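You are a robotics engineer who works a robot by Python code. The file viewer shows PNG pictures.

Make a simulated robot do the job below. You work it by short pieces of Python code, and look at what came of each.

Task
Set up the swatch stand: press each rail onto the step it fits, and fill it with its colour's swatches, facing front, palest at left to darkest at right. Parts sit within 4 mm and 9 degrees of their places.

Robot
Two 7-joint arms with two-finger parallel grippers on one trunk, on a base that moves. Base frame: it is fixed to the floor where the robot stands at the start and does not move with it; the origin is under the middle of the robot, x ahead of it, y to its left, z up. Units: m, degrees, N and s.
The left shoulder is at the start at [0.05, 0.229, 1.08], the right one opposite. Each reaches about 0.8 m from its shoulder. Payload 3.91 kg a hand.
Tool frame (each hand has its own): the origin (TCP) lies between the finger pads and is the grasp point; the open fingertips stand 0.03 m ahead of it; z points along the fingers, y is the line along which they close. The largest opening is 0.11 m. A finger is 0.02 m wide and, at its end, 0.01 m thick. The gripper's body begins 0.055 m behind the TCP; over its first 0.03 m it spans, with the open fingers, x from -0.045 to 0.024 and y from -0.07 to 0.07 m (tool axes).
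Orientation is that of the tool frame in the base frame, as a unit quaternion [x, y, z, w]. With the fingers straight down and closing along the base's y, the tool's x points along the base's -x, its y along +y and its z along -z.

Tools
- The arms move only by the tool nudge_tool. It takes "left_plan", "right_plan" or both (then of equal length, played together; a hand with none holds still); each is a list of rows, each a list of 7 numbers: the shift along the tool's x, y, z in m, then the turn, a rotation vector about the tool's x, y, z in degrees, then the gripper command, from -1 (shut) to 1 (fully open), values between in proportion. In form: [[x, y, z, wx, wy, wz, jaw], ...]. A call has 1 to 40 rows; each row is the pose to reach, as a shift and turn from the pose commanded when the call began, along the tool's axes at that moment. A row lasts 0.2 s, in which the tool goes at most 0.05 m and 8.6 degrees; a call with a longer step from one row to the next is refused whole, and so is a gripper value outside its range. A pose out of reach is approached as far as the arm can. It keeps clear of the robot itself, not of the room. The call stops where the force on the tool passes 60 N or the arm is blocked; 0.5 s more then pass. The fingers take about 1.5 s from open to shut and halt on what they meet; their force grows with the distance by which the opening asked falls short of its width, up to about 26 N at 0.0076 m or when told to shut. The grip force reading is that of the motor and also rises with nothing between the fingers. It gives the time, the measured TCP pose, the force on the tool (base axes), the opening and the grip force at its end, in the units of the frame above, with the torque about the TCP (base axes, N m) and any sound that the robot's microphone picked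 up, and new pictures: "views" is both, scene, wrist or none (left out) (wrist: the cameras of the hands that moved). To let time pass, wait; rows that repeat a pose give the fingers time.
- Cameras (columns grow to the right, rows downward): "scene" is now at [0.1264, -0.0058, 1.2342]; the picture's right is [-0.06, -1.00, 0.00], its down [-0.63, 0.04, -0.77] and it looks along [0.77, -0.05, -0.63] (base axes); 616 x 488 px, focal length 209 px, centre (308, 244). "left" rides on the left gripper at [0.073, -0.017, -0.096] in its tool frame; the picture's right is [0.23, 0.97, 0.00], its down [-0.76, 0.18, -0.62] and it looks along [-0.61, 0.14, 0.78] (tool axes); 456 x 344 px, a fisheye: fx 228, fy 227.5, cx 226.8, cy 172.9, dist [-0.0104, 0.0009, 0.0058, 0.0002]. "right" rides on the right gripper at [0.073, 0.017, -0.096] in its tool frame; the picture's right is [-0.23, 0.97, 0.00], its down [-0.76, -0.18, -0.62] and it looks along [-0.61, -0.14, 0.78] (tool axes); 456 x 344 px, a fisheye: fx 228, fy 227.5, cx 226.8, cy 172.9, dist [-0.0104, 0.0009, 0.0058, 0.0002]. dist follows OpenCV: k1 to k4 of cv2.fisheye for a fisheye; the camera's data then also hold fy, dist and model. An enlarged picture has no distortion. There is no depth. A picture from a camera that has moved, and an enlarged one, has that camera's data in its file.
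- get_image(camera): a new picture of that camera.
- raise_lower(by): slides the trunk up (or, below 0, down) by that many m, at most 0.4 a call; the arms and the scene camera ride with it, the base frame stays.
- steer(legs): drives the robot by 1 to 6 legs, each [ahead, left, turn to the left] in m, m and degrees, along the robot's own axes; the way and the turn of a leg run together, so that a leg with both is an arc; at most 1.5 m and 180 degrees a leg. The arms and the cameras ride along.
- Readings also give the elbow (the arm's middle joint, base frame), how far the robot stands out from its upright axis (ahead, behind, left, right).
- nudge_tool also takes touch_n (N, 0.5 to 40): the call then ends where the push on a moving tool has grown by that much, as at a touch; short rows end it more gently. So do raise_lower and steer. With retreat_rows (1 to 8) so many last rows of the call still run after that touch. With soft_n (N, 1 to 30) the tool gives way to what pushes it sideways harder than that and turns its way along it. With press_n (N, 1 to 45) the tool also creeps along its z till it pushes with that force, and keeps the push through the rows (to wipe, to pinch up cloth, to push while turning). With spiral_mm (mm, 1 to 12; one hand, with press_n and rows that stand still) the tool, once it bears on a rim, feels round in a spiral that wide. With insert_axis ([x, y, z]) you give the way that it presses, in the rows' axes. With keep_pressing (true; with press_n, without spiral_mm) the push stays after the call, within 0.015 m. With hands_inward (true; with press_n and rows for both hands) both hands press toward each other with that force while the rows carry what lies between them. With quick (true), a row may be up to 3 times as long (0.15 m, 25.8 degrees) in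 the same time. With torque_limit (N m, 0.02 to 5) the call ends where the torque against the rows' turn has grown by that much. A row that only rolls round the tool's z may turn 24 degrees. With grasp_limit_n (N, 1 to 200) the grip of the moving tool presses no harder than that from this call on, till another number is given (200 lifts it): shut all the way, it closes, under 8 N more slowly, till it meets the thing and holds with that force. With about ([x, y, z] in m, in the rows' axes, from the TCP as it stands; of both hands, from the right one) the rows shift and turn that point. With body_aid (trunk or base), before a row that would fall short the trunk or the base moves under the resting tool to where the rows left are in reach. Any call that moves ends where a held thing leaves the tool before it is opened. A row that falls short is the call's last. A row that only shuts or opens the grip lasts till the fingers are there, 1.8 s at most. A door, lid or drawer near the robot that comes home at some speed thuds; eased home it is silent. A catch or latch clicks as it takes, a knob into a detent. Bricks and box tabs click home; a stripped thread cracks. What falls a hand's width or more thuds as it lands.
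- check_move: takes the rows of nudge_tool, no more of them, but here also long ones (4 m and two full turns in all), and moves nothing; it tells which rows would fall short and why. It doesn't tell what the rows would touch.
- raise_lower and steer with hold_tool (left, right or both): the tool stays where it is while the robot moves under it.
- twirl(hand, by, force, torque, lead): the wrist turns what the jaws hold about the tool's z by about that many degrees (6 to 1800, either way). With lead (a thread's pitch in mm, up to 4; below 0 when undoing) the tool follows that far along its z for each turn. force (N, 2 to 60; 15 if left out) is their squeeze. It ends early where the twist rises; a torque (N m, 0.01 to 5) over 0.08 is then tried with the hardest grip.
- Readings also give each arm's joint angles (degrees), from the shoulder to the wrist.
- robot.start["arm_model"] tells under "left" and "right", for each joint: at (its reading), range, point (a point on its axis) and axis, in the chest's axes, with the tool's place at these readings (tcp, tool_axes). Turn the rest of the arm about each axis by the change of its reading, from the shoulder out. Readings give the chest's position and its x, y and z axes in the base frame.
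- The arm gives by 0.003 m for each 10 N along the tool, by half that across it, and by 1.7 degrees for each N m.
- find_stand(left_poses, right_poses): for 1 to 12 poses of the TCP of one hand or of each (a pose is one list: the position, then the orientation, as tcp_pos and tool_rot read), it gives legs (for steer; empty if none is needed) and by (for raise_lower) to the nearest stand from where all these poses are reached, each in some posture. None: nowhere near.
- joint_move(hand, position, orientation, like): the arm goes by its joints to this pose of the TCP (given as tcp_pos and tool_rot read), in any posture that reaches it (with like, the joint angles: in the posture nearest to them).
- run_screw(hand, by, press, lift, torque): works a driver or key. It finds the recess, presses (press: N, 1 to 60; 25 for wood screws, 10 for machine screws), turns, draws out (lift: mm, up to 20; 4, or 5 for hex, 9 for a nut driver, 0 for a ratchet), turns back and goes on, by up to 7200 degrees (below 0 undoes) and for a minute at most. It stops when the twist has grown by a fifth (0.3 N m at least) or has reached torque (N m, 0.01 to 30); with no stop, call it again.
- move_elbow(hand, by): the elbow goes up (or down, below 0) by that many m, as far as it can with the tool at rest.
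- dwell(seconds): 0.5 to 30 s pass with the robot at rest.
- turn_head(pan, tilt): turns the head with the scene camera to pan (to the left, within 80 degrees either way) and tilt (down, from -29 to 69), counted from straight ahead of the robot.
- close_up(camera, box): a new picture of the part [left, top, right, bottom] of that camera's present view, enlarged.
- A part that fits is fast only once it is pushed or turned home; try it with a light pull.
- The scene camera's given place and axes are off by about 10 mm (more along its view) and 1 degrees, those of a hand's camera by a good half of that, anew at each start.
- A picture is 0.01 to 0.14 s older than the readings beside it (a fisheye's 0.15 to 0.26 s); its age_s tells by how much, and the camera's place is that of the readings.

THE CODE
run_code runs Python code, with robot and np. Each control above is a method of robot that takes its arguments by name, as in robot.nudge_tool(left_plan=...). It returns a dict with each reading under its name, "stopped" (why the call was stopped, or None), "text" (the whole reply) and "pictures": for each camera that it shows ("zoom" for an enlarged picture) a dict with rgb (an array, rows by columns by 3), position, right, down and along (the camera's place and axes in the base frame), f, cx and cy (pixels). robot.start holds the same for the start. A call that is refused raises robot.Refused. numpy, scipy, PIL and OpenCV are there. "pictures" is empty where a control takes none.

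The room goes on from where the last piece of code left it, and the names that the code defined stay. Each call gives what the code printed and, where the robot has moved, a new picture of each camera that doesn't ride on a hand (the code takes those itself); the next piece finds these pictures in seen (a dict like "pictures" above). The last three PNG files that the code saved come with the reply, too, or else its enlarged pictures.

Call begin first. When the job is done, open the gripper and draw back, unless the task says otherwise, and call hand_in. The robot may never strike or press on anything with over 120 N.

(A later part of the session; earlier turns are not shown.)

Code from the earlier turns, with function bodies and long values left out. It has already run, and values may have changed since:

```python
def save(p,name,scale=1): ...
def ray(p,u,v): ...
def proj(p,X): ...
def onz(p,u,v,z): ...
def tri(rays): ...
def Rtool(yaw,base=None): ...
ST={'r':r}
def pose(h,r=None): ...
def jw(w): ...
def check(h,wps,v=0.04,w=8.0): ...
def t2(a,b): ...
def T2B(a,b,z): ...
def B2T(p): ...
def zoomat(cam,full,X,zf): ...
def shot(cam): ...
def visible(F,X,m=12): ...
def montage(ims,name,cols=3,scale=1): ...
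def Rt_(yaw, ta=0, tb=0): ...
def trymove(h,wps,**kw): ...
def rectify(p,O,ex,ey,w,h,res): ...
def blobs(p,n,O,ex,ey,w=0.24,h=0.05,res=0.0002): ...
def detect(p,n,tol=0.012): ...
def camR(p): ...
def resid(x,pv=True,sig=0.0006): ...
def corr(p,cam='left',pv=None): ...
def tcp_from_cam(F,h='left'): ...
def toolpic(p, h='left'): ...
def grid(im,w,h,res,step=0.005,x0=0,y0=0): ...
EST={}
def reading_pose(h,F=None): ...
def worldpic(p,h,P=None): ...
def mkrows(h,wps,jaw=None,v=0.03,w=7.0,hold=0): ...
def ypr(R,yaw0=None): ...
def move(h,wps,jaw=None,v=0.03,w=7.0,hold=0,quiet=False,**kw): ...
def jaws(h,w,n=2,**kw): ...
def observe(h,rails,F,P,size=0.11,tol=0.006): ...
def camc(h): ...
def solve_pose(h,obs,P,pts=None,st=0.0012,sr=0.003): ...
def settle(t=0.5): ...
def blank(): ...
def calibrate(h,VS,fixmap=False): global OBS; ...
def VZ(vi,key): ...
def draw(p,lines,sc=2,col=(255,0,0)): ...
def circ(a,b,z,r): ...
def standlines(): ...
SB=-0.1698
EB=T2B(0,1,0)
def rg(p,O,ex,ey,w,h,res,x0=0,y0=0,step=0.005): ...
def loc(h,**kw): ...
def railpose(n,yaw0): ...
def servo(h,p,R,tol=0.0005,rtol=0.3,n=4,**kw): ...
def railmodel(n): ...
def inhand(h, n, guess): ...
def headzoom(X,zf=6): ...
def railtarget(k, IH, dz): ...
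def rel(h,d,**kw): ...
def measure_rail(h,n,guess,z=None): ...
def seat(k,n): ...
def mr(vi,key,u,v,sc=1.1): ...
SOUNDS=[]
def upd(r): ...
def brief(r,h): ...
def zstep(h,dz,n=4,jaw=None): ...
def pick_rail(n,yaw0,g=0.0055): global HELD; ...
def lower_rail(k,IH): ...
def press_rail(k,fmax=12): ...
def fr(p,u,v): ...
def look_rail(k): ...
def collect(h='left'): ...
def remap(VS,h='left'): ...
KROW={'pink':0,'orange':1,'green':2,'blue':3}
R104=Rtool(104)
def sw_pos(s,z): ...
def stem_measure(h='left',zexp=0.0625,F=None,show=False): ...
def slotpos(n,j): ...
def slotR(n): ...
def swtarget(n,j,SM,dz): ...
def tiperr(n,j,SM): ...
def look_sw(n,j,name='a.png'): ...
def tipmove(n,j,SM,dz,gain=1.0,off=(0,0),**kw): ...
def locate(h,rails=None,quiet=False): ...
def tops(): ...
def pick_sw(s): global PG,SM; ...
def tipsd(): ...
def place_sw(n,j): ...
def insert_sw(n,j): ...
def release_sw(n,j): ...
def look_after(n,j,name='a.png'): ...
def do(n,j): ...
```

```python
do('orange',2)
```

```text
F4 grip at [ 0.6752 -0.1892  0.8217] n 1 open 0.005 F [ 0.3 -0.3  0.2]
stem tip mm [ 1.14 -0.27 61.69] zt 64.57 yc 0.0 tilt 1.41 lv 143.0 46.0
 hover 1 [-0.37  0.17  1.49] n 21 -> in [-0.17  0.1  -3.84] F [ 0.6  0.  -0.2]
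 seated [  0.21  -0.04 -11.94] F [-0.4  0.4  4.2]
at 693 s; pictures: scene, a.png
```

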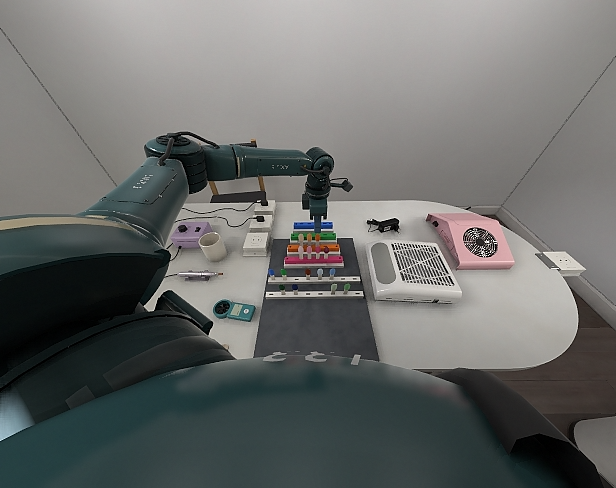

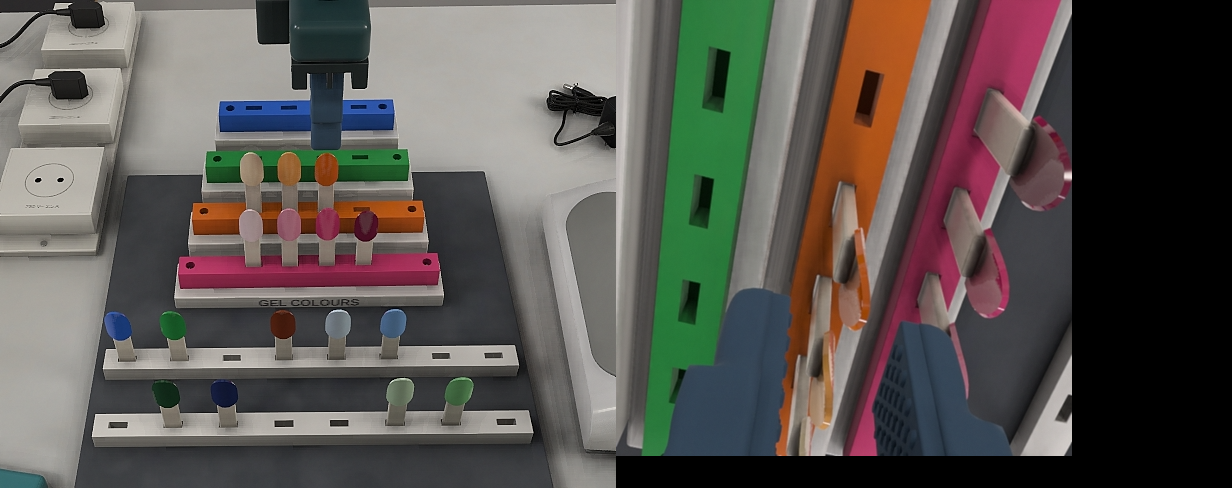

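```python
do('orange',3)
```

```text
B3 grip at [ 0.7297 -0.1502  0.8224] n 2 open 0.005 F [ 1.3 -0.1 -0. ]
stem tip mm [ 0.71 -0.26 62.4 ] zt 64.18 yc -0.07 tilt 1.38 lv 149.0 57.0
 hover 1 [ 0.07 -0.13  0.9 ] n 15 -> in [ 0.66 -0.05 -3.69] F [-1.1  0.3 -0.6]
 seated [  0.29   0.37 -12.85] F [-0.6 -0.5  4.1]
at 731 s; pictures: scene, a.png
```

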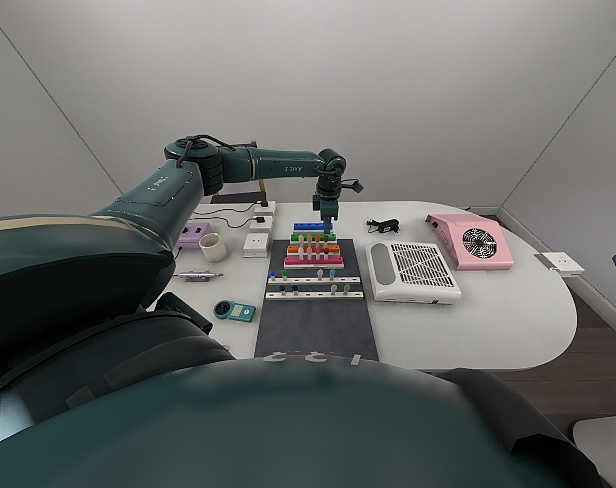

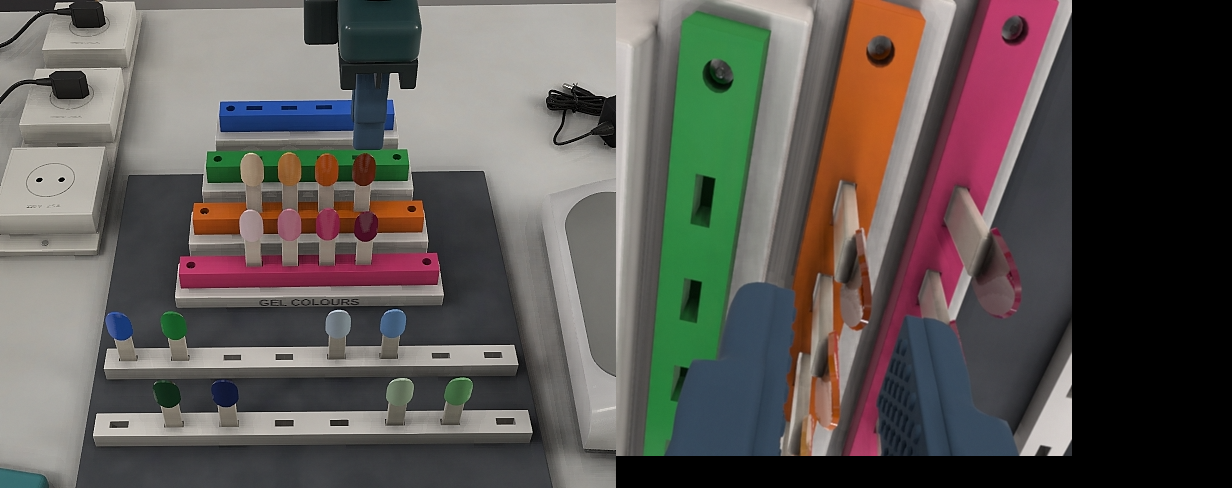

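```python
do('green',0)
```

```text
F5 grip at [ 0.6747 -0.2273  0.8225] n 1 open 0.005 F [ 1.  -0.2 -0. ]
stem tip mm [-0.17 -0.27 62.55] zt 62.12 yc -0.3 tilt 1.34 lv 174.0 68.0
 hover 0 [0.01 0.1  1.68] n 16 left t 757.9 | read [ 0.8763 -0.1277  0.8958] [103.65   0.96  -0.12] F [-0.  -1.   0.6] T [-0.   -0.01 -0.01] open 0.005 grip 26.2 | stop: stopped in row 5 (left hand): the force on the tool changed by as much as was asked; the commanded pose now lies on the row's line, as far along as the tool got
-> in [-0.22  0.52 -0.36] F [ 0.9 -0.9 -1.1]
 hover 0 [-0.2  -0.4   1.73] n 16 left t 760.8 | read [ 0.8761 -0.1292  0.8966] [103.65   0.96  -0.12] F [-0.4  0.3  0.3] T [0.   0.02 0.01] open 0.005 grip 26.3 | stop: stopped in row 4 (left hand): the force on the tool changed by as much as was asked; the commanded pose now lies on the row's line, as far along as the tool got
-> in [-0.13 -0.45 -0.05] F [ 0.3 -0.2  0.6]
 hover 2 [-0.14  0.41  0.78] n 16 -> in [-0.16  0.51 -3.69] F [-0.3 -0.1 -0.4]
 seated [  0.51  -0.28 -13.13] F [0.1 0.4 3.9]
at 779 s; pictures: scene, a.png
```

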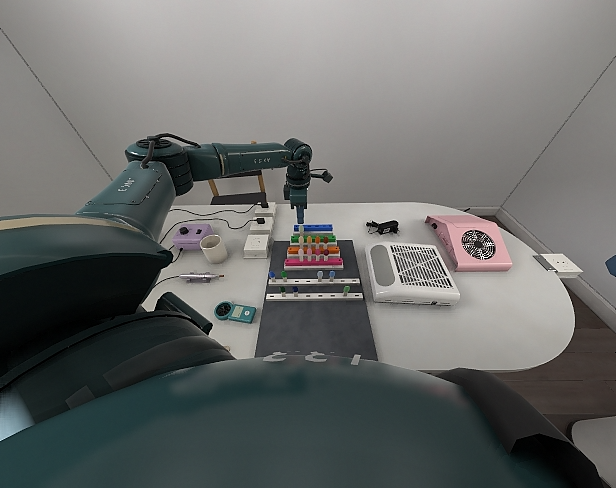

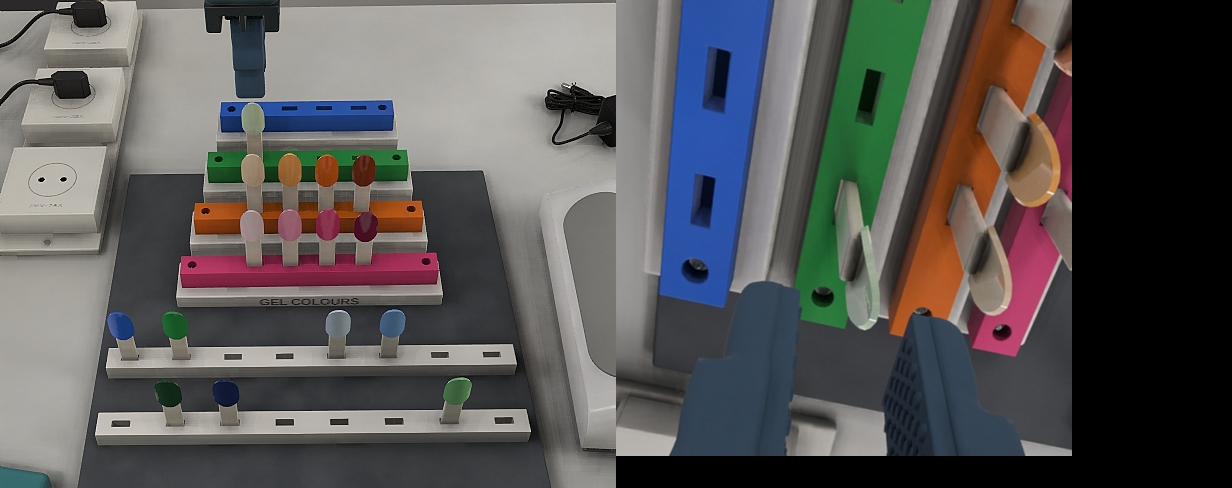

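```python
do('green',1)
```

```text
F6 grip at [ 0.6751 -0.2654  0.8218] n 2 open 0.0048 F [ 0.1 -0.   0.1]
stem tip mm [ 0.6  -0.14 61.84] zt 63.32 yc 0.03 tilt 1.48 lv 168.0 64.0
 hover 4 [0.6  0.57 1.39] n 16 left t 810.9 | read [ 0.8761 -0.1541  0.8958] [103.64   1.01  -0.37] F [ 0.2  0.6 -0.6] T [-0.    0.02 -0.01] open 0.0048 grip 26.4 | stop: stopped in row 5 (left hand): the force on the tool changed by as much as was asked; the commanded pose now lies on the row's line, as far along as the tool got
-> in [ 0.42 -0.48  0.09] F [ 0.4  0.  -0.3]
 hover 4 [ 0.44 -0.44  2.5 ] n 16 -> in [ 0.39 -0.51 -4.57] F [ 0.2  0.5 -0.4]
 seated [  0.37   0.23 -12.58] F [-0.5  0.3  4.2]
at 831 s; pictures: scene, a.png
```

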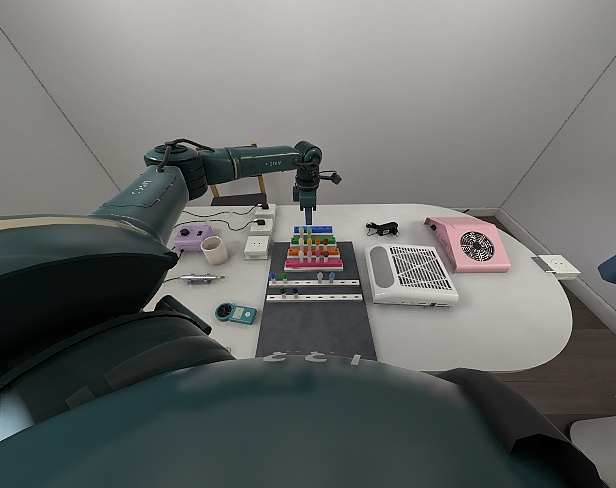

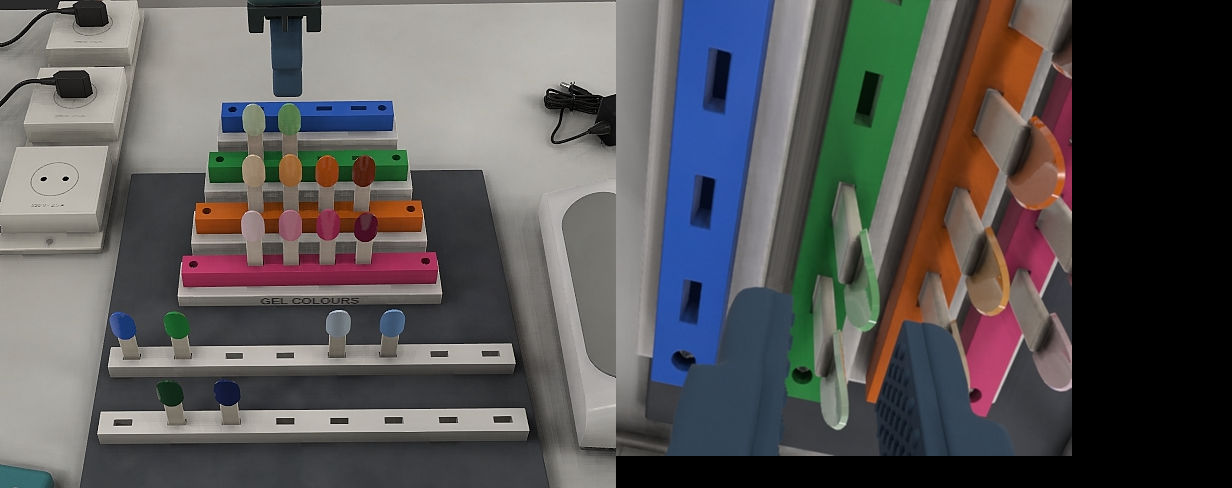

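```python
print(ST['r']['chest position'],ST['r']['left_joint angles']); do('green',2); print(ST['r']['chest position'],ST['r']['left_joint angles'])
```

```text
[0.2517, -0.0931, 1.2096] [83.1, 47.0, -92.8, 70.1, -92.4, 80.2, -34.7]
B1 grip at [ 0.73   -0.0743  0.8218] n 2 open 0.005 F [-0.  -0.6  0.5]
stem tip mm [ 0.76 -0.3  61.78] zt 63.68 yc -0.12 tilt 1.37 lv 151.0 64.0
 hover 4 [-0.29 -0.36  1.27] n 14 -> in [-0.09  0.19 -3.73] F [-0.7 -2.2  0.6]
 seated [  0.12   0.05 -12.31] F [-0.1  0.3  6.4]
[0.2515, -0.092, 1.2171] [81.5, 41.8, -91.1, 65.6, -93.7, 80.9, -33.7]
at 873 s; pictures: scene, a.png
```

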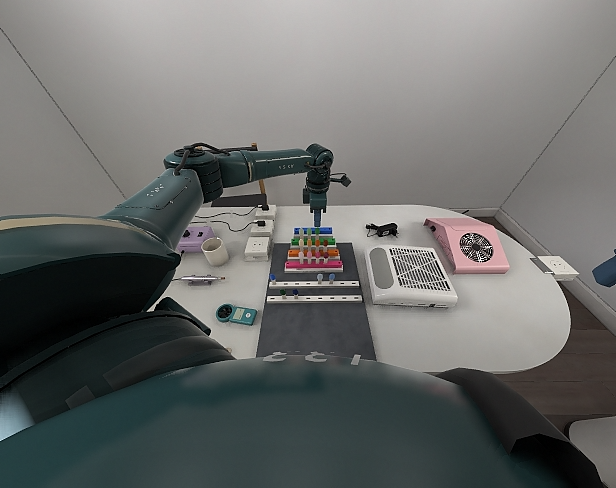

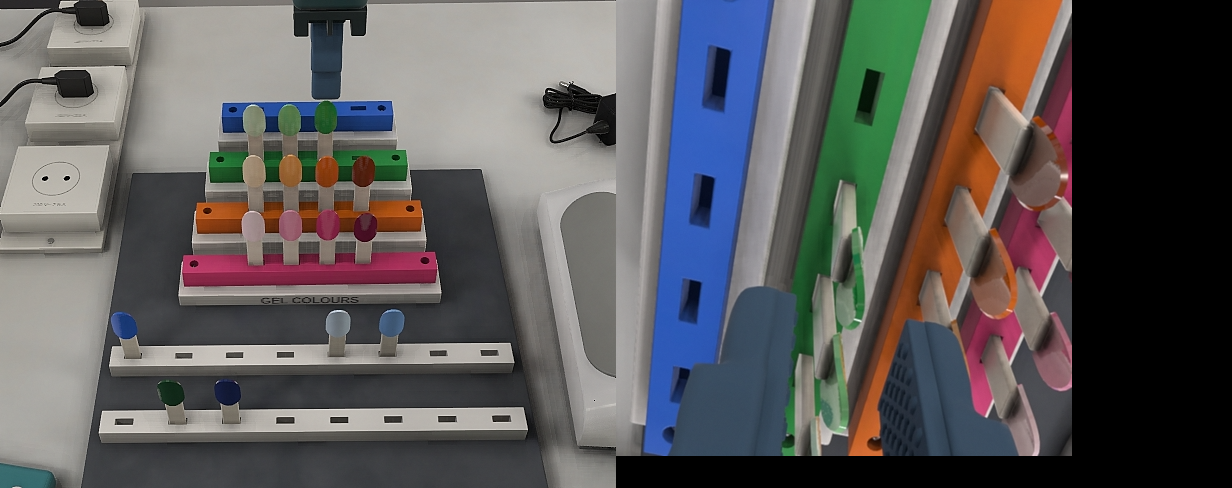

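```python
do('green',3); print(ST['r']['chest position'],ST['r']['left_joint angles'])
```

```text
F1 grip at [ 0.6749 -0.0747  0.8221] n 1 open 0.005 F [0.2 0.5 0.2]
stem tip mm [ 0.44 -0.28 62.14] zt 63.22 yc -0.2 tilt 1.4 lv 144.0 58.0
 hover 0 [-0.22  0.41  0.49] n 12 -> in [-0.04  0.03 -4.11] F [ 0.4  0.6 -0.2]
 seated [ -0.11  -0.44 -12.71] F [0.1 0.2 4.4]
[0.2515, -0.0915, 1.2226] [80.2, 36.5, -89.1, 60.4, -95.2, 81.4, -33.7]
at 912 s; pictures: scene, a.png
```

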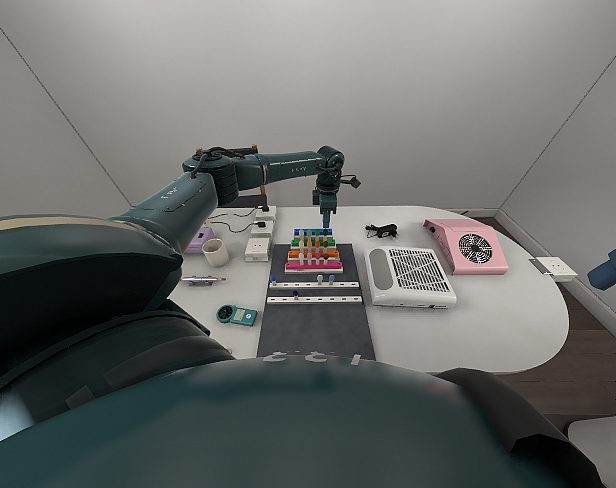

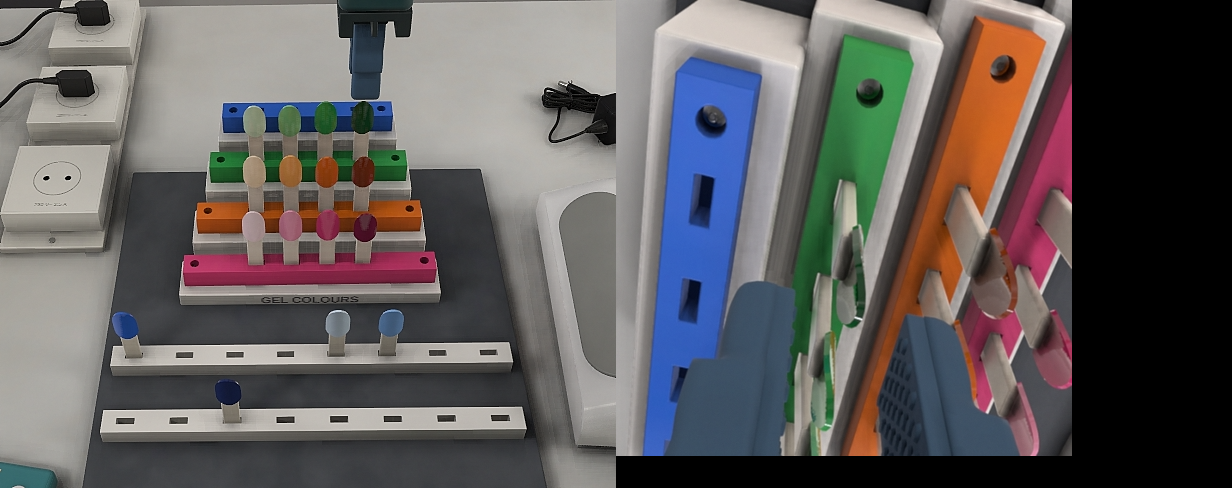

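```python
cc=check('left',[(T2B(0.88,-0.21,1.0),R104),(T2B(0.913,-0.212,1.0),None),(T2B(0.913,-0.212,0.90),None),(T2B(0.913,-0.128,0.90),None),(T2B(0.913,-0.128,1.0),None)])
if 'every row' in cc['text']:
    do('blue',0); print(ST['r']['chest position'],ST['r']['left_joint angles'])
```

```text
every row is in reach
B4 grip at [ 0.7299 -0.1882  0.822 ] n 2 open 0.0053 F [0.4 0.1 0. ]
stem tip mm [ 0.88 -0.3  62.01] zt 64.23 yc -0.07 tilt 1.35 lv 162.0 62.0
 hover 1 [ 0.15 -0.26  1.2 ] n 10 -> in [ 0.37 -0.14 -2.28] F [ 0.4 -0.8  0. ]
 seated [ -0.15   0.08 -12.13] F [-0.4  0.2  3.9]
[0.2514, -0.0923, 1.224] [81.0, 46.4, -86.9, 61.1, -94.7, 83.1, -43.3]
at 949 s; pictures: scene, a.png
```

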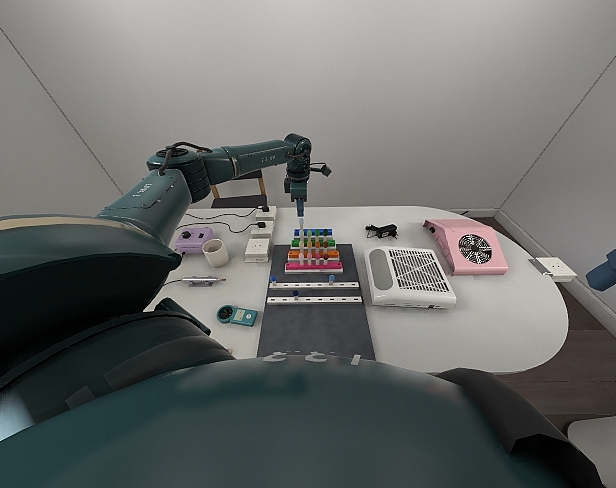

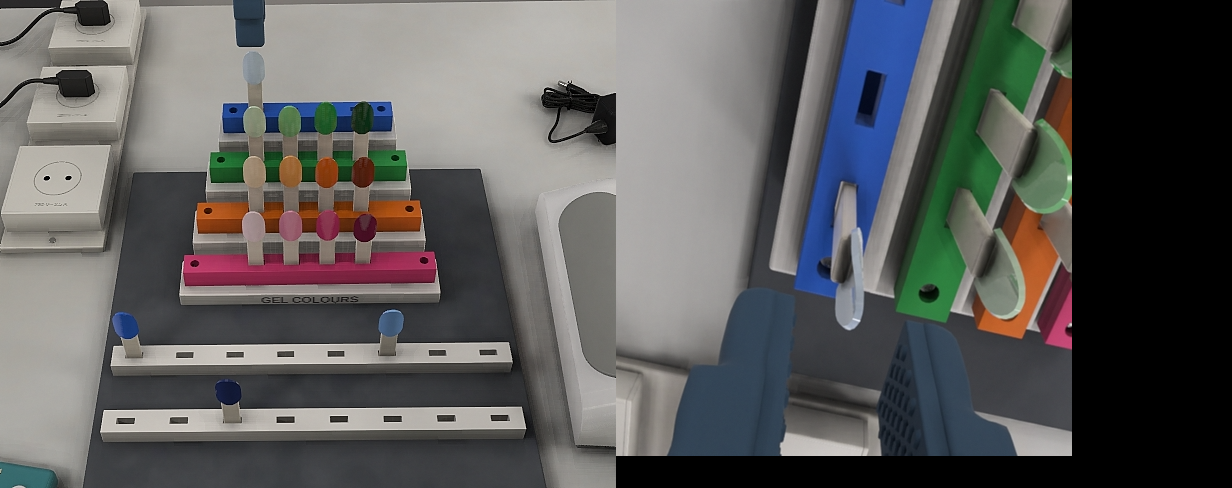

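```python
do('blue',1)
```

```text
B5 grip at [ 0.7305 -0.2267  0.8226] n 2 open 0.0051 F [ 0.  -0.1 -0.2]
stem tip mm [-0.03 -0.16 62.65] zt 62.57 yc -0.17 tilt 1.49 lv 165.0 63.0
 hover 0 [-0.41 -0.27  1.79] n 7 left t 976.1 | read [ 0.9137 -0.1572  0.921 ] [104.06   1.24   0.09] F [-0.2  0.5  0.3] T [-0.01  0.08  0.02] open 0.0051 grip 26.0 | stop: stopped in row 3 (left hand): the force on the tool changed by as much as was asked; the commanded pose now lies on the row's line, as far along as the tool got
-> in [0.75 0.16 1.14] F [-0.3 -0.   0.8]
 hover 1 [ 0.17 -0.42  1.06] n 7 left t 979.9 | read [ 0.9124 -0.1562  0.9191] [103.97   1.15   0.02] F [ 0.1 -0.9 -0.1] T [0.01 0.04 0.06] open 0.0051 grip 26.2 | stop: stopped in row 4 (left hand): the force on the tool changed by as much as was asked; the commanded pose now lies on the row's line, as far along as the tool got
-> in [-0.35 -0.3   0.45] F [ 0.9 -0.3  0.3]
 hover 0 [-0.34  0.24  2.05] n 7 -> in [-0.35  0.04 -3.82] F [1.2 0.1 0. ]
 seated [ -0.01   0.14 -12.19] F [-0.5 -0.1  3.8]
at 995 s; pictures: scene, a.png
```

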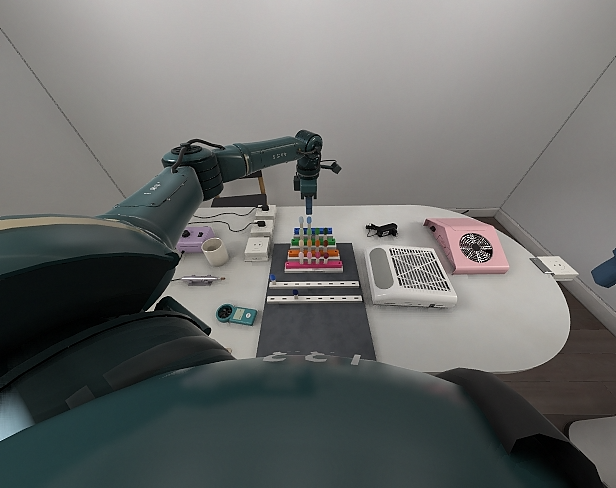

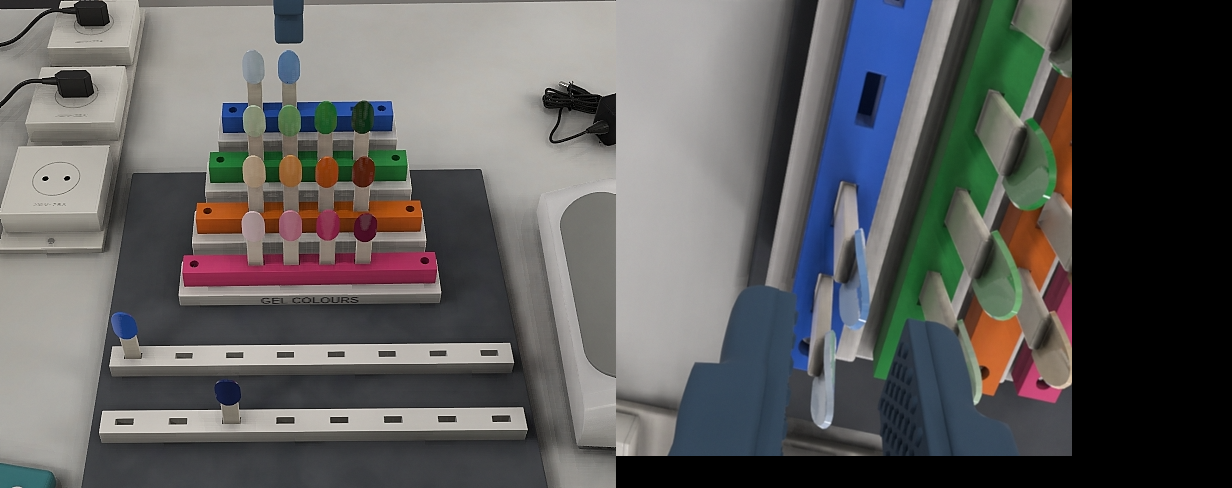

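```python
do('blue',2)
```

```text
B0 grip at [ 0.7293 -0.0368  0.8223] n 0 open 0.005 F [ 0.1 -0.   0. ]
stem tip mm [ 1.37 -0.27 62.33] zt 65.82 yc 0.08 tilt 1.38 lv 153.0 69.0
 hover 2 [0.   0.28 1.8 ] n 5 -> in [ 0.23  0.03 -4.52] F [ 0.   0.9 -0.2]
 seated [  0.21   0.02 -11.85] F [0.  0.2 3.9]
at 1034 s; pictures: scene, a.png
```

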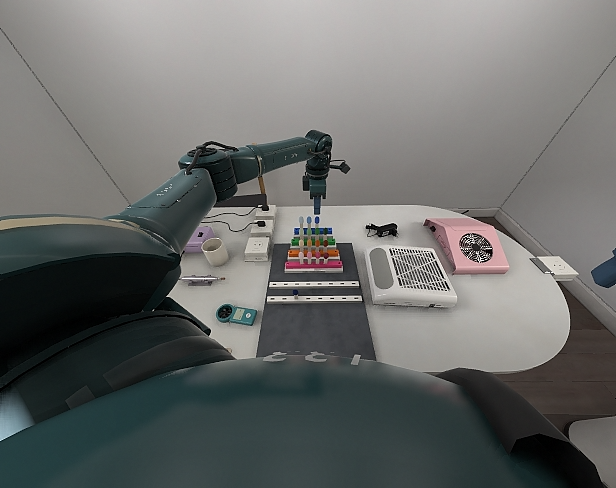

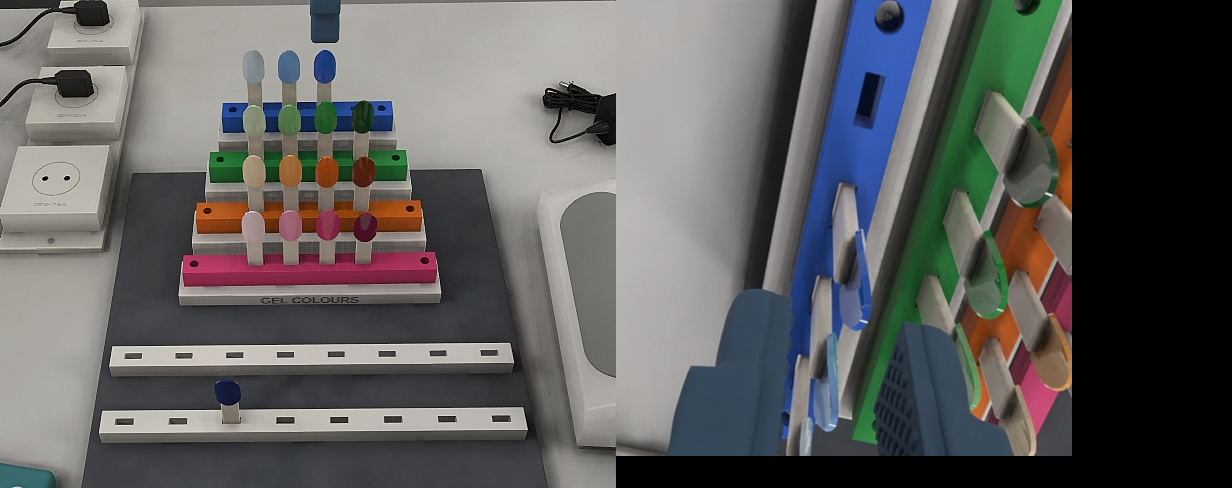

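```python
do('blue',3); print(SOUNDS)
```

```text
F2 grip at [ 0.6747 -0.1131  0.8222] n 1 open 0.0052 F [-0.2 -0.1 -0.3]
stem tip mm [ 0.88 -0.15 62.25] zt 64.48 yc 0.05 tilt 1.59 lv 147.0 66.0
 hover 3 [ 0.42 -0.24  1.61] n 4 left t 1064.9 | read [ 0.9119 -0.2112  0.9197] [103.81   0.96  -0.12] F [-0.1 -0.8  0.6] T [-0.01  0.05  0.02] open 0.0052 grip 26.3 | stop: stopped in row 4 (left hand): the force on the tool changed by as much as was asked; the commanded pose now lies on the row's line, as far along as the tool got
-> in [0.58 0.45 0.64] F [-1.1 -0.7  0.9]
 hover 3 [-0.41 -0.45  1.56] n 4 -> in [ 0.13 -0.52 -4.1 ] F [-0.5  0.2  0.5]
 seated [  0.12   0.01 -12.14] F [0.9 0.2 3.7]
[(231.4, 'heard: snap'), (274.2, 'heard: snap'), (321.1, 'heard: snap'), (369.9, 'heard: snap')]
at 1083 s; pictures: scene, a.png
```

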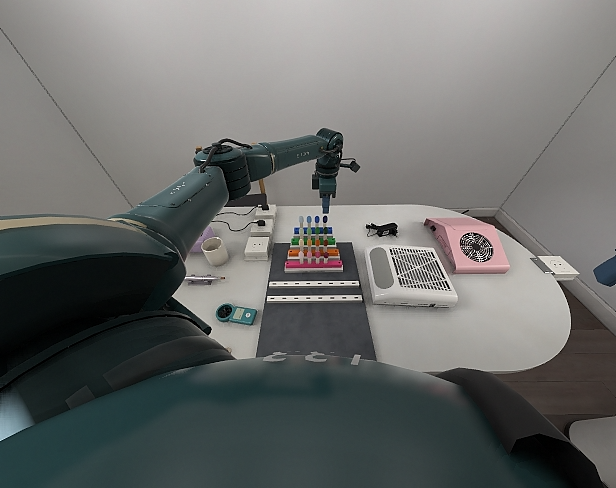

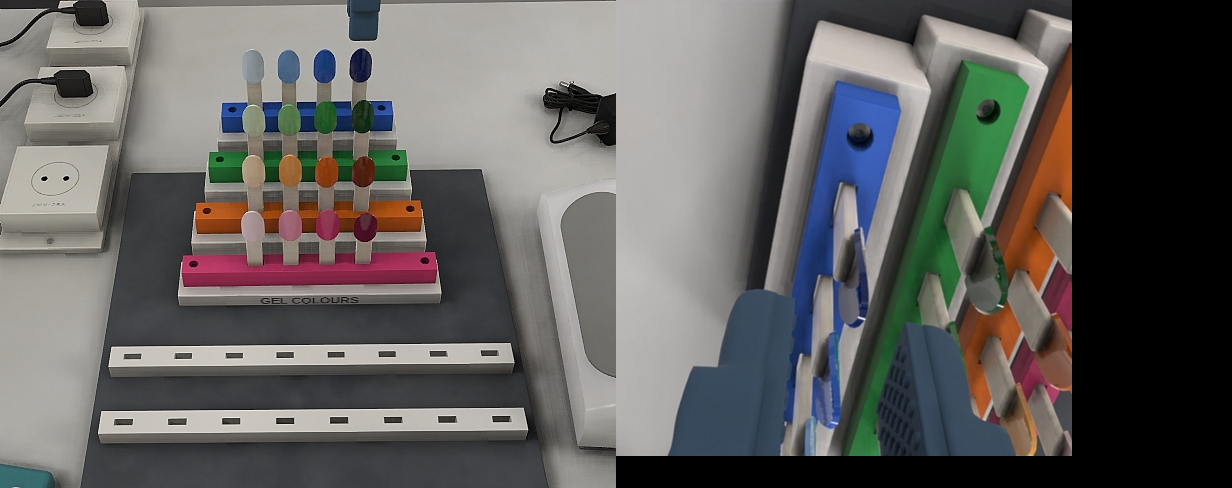

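```python
p,R=EST['left']; move('left',[(np.r_[p[:2],1.0],R104)],v=0.015,quiet=True)
move('left',[(T2B(0.85,-0.29,1.0),R104)],jaw=1,quiet=True)
trymove('left',[(T2B(0.85,-0.29,0.98),Rt_(104,0,25))],hold=1,quiet=True); loc('left')
Fw=worldpic(locate.F,'left'); ZSide=worldpic(zoomat('left',Fw,T2B(0.858,-0.19,0.86),2.2),'left')
move('left',[(T2B(0.80,-0.26,1.0),R104),(T2B(0.70,-0.18,0.99),Rtool(14))],quiet=True)
trymove('left',[(T2B(0.70,-0.185,0.95),Rt_(14,30,0))],hold=1,quiet=True); loc('left')
Fw=worldpic(locate.F,'left'); ZFr=worldpic(zoomat('left',Fw,T2B(0.85,-0.17,0.85),2.6),'left')
L=[]
for n,k in KROW.items():
    for j in range(4):
        s0=slotpos(n,j); L.append([s0,s0+[0,0,0.066]]); L.append([s0+[0,0,0.066]-EB*0.006,s0+[0,0,0.066]+EB*0.006])
save(np.hstack([draw(ZSide,L,1.7),draw(ZFr,L,1.7)])[::-1,::-1].copy(),'a.png')
```

```text
loc [ 0.8491 -0.29    0.9791] [104.1    0.23  24.88] n 5 rms 0.18 sd [0.22 0.35 0.25] vs read [-0.1  0.8  0.2]
loc [ 0.7008 -0.1849  0.951 ] [13.9  29.55  0.14] n 7 rms 0.22 sd [0.25 0.29 0.26] vs read [-0.3 -0.2 -0.6]
at 1093 s; pictures: scene, a.png
```

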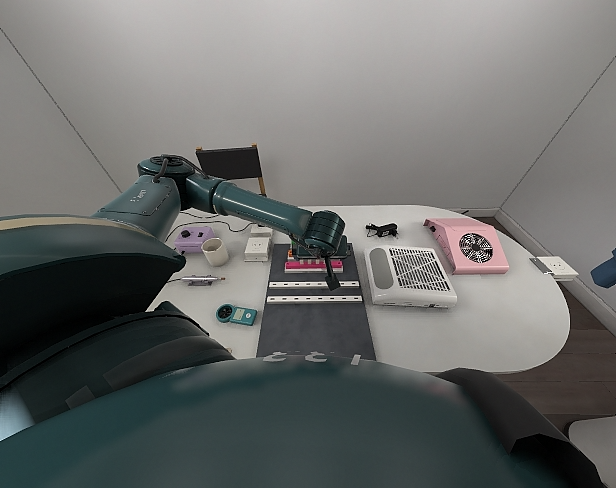

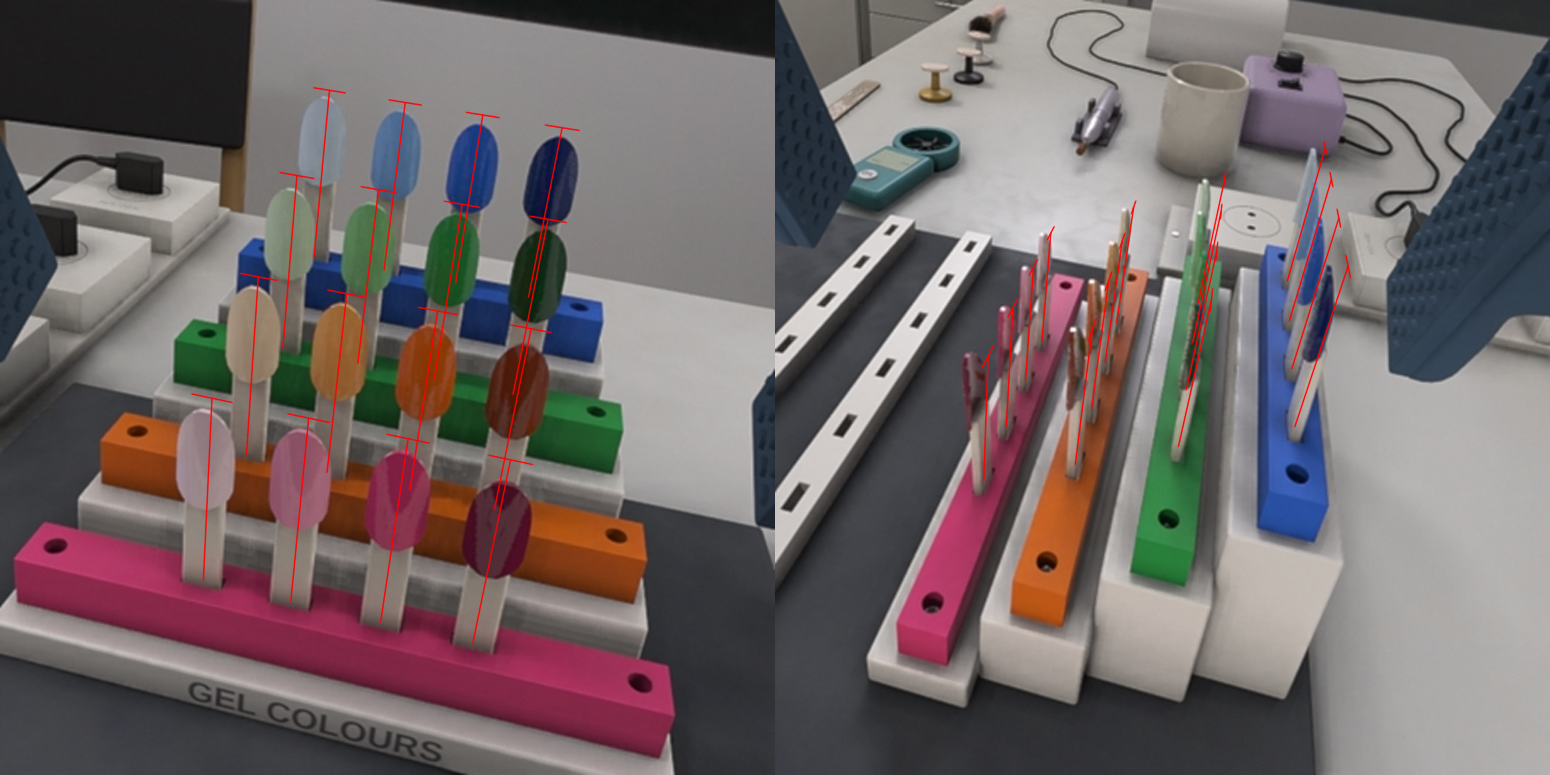

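```python
r=trymove('left',[(T2B(0.68,-0.185,1.02),Rtool(14)),(T2B(0.64,-0.20,1.06),Rtool(30))],hold=1)
r=trymove('left',[(T2B(0.70,0.05,1.10),Rtool(60))],hold=1)
r=settle(1.0); print(r['left_opening'],r['right_opening'],SOUNDS)
Z=headzoom(T2B(0.81,SB,0.83),5); save(Z,'a.png',1.6)
```

```text
left t 1094.7 | read [ 0.6395 -0.2012  1.0607] [30.02  0.23 -0.11] F [-0.3 -0.4 -0.2] T [-0.   -0.01  0.03] open 0.1097 grip 0.1 | stop: None
left t 1097.0 | read [0.702  0.0519 1.1006] [59.59  0.31 -0.27] F [ 0.1  0.6 -0.2] T [ 0.01 -0.03  0.03] open 0.1097 grip 0.1 | stop: None
0.1097 0.11 [(231.4, 'heard: snap'), (274.2, 'heard: snap'), (321.1, 'heard: snap'), (369.9, 'heard: snap')]
at 1098 s; pictures: scene, a.png
```

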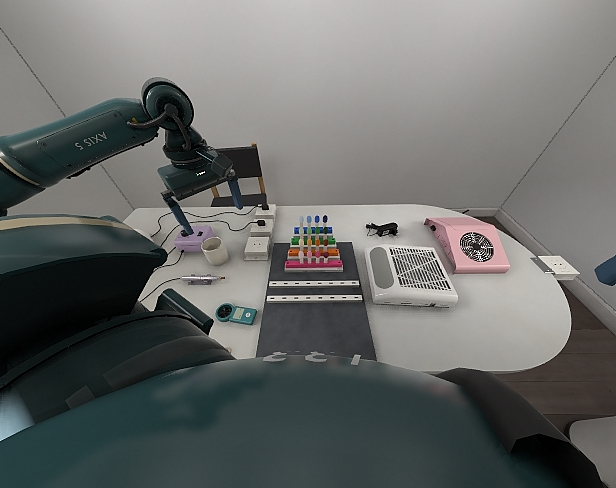

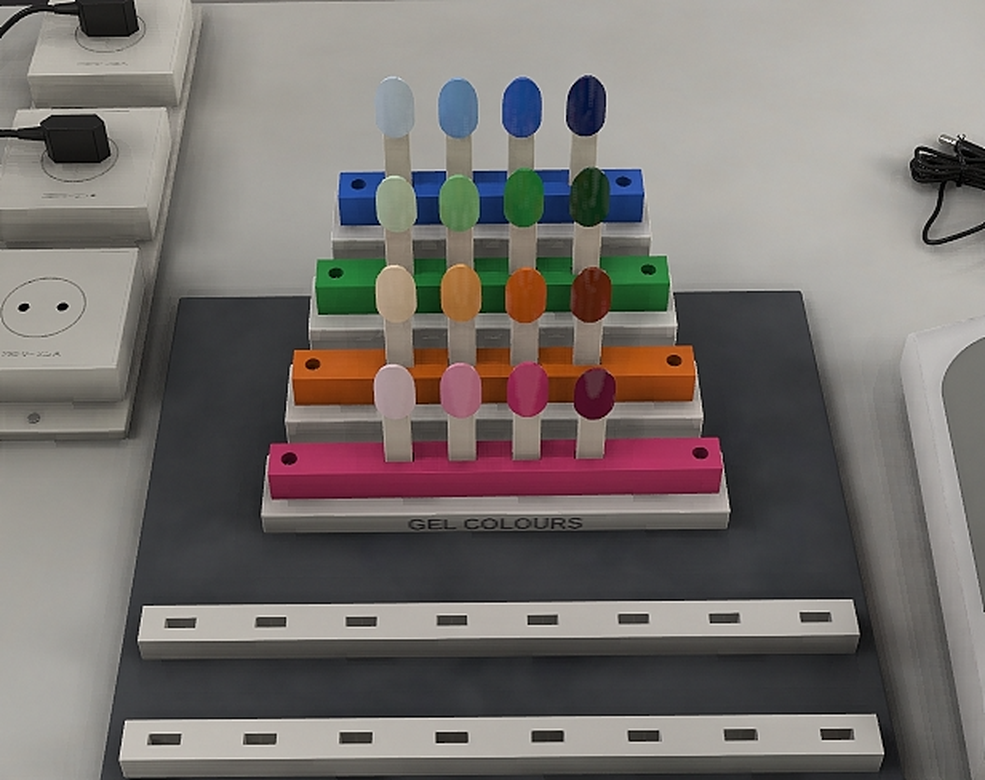

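Request:
hand_in()

```text
Handed in.
```

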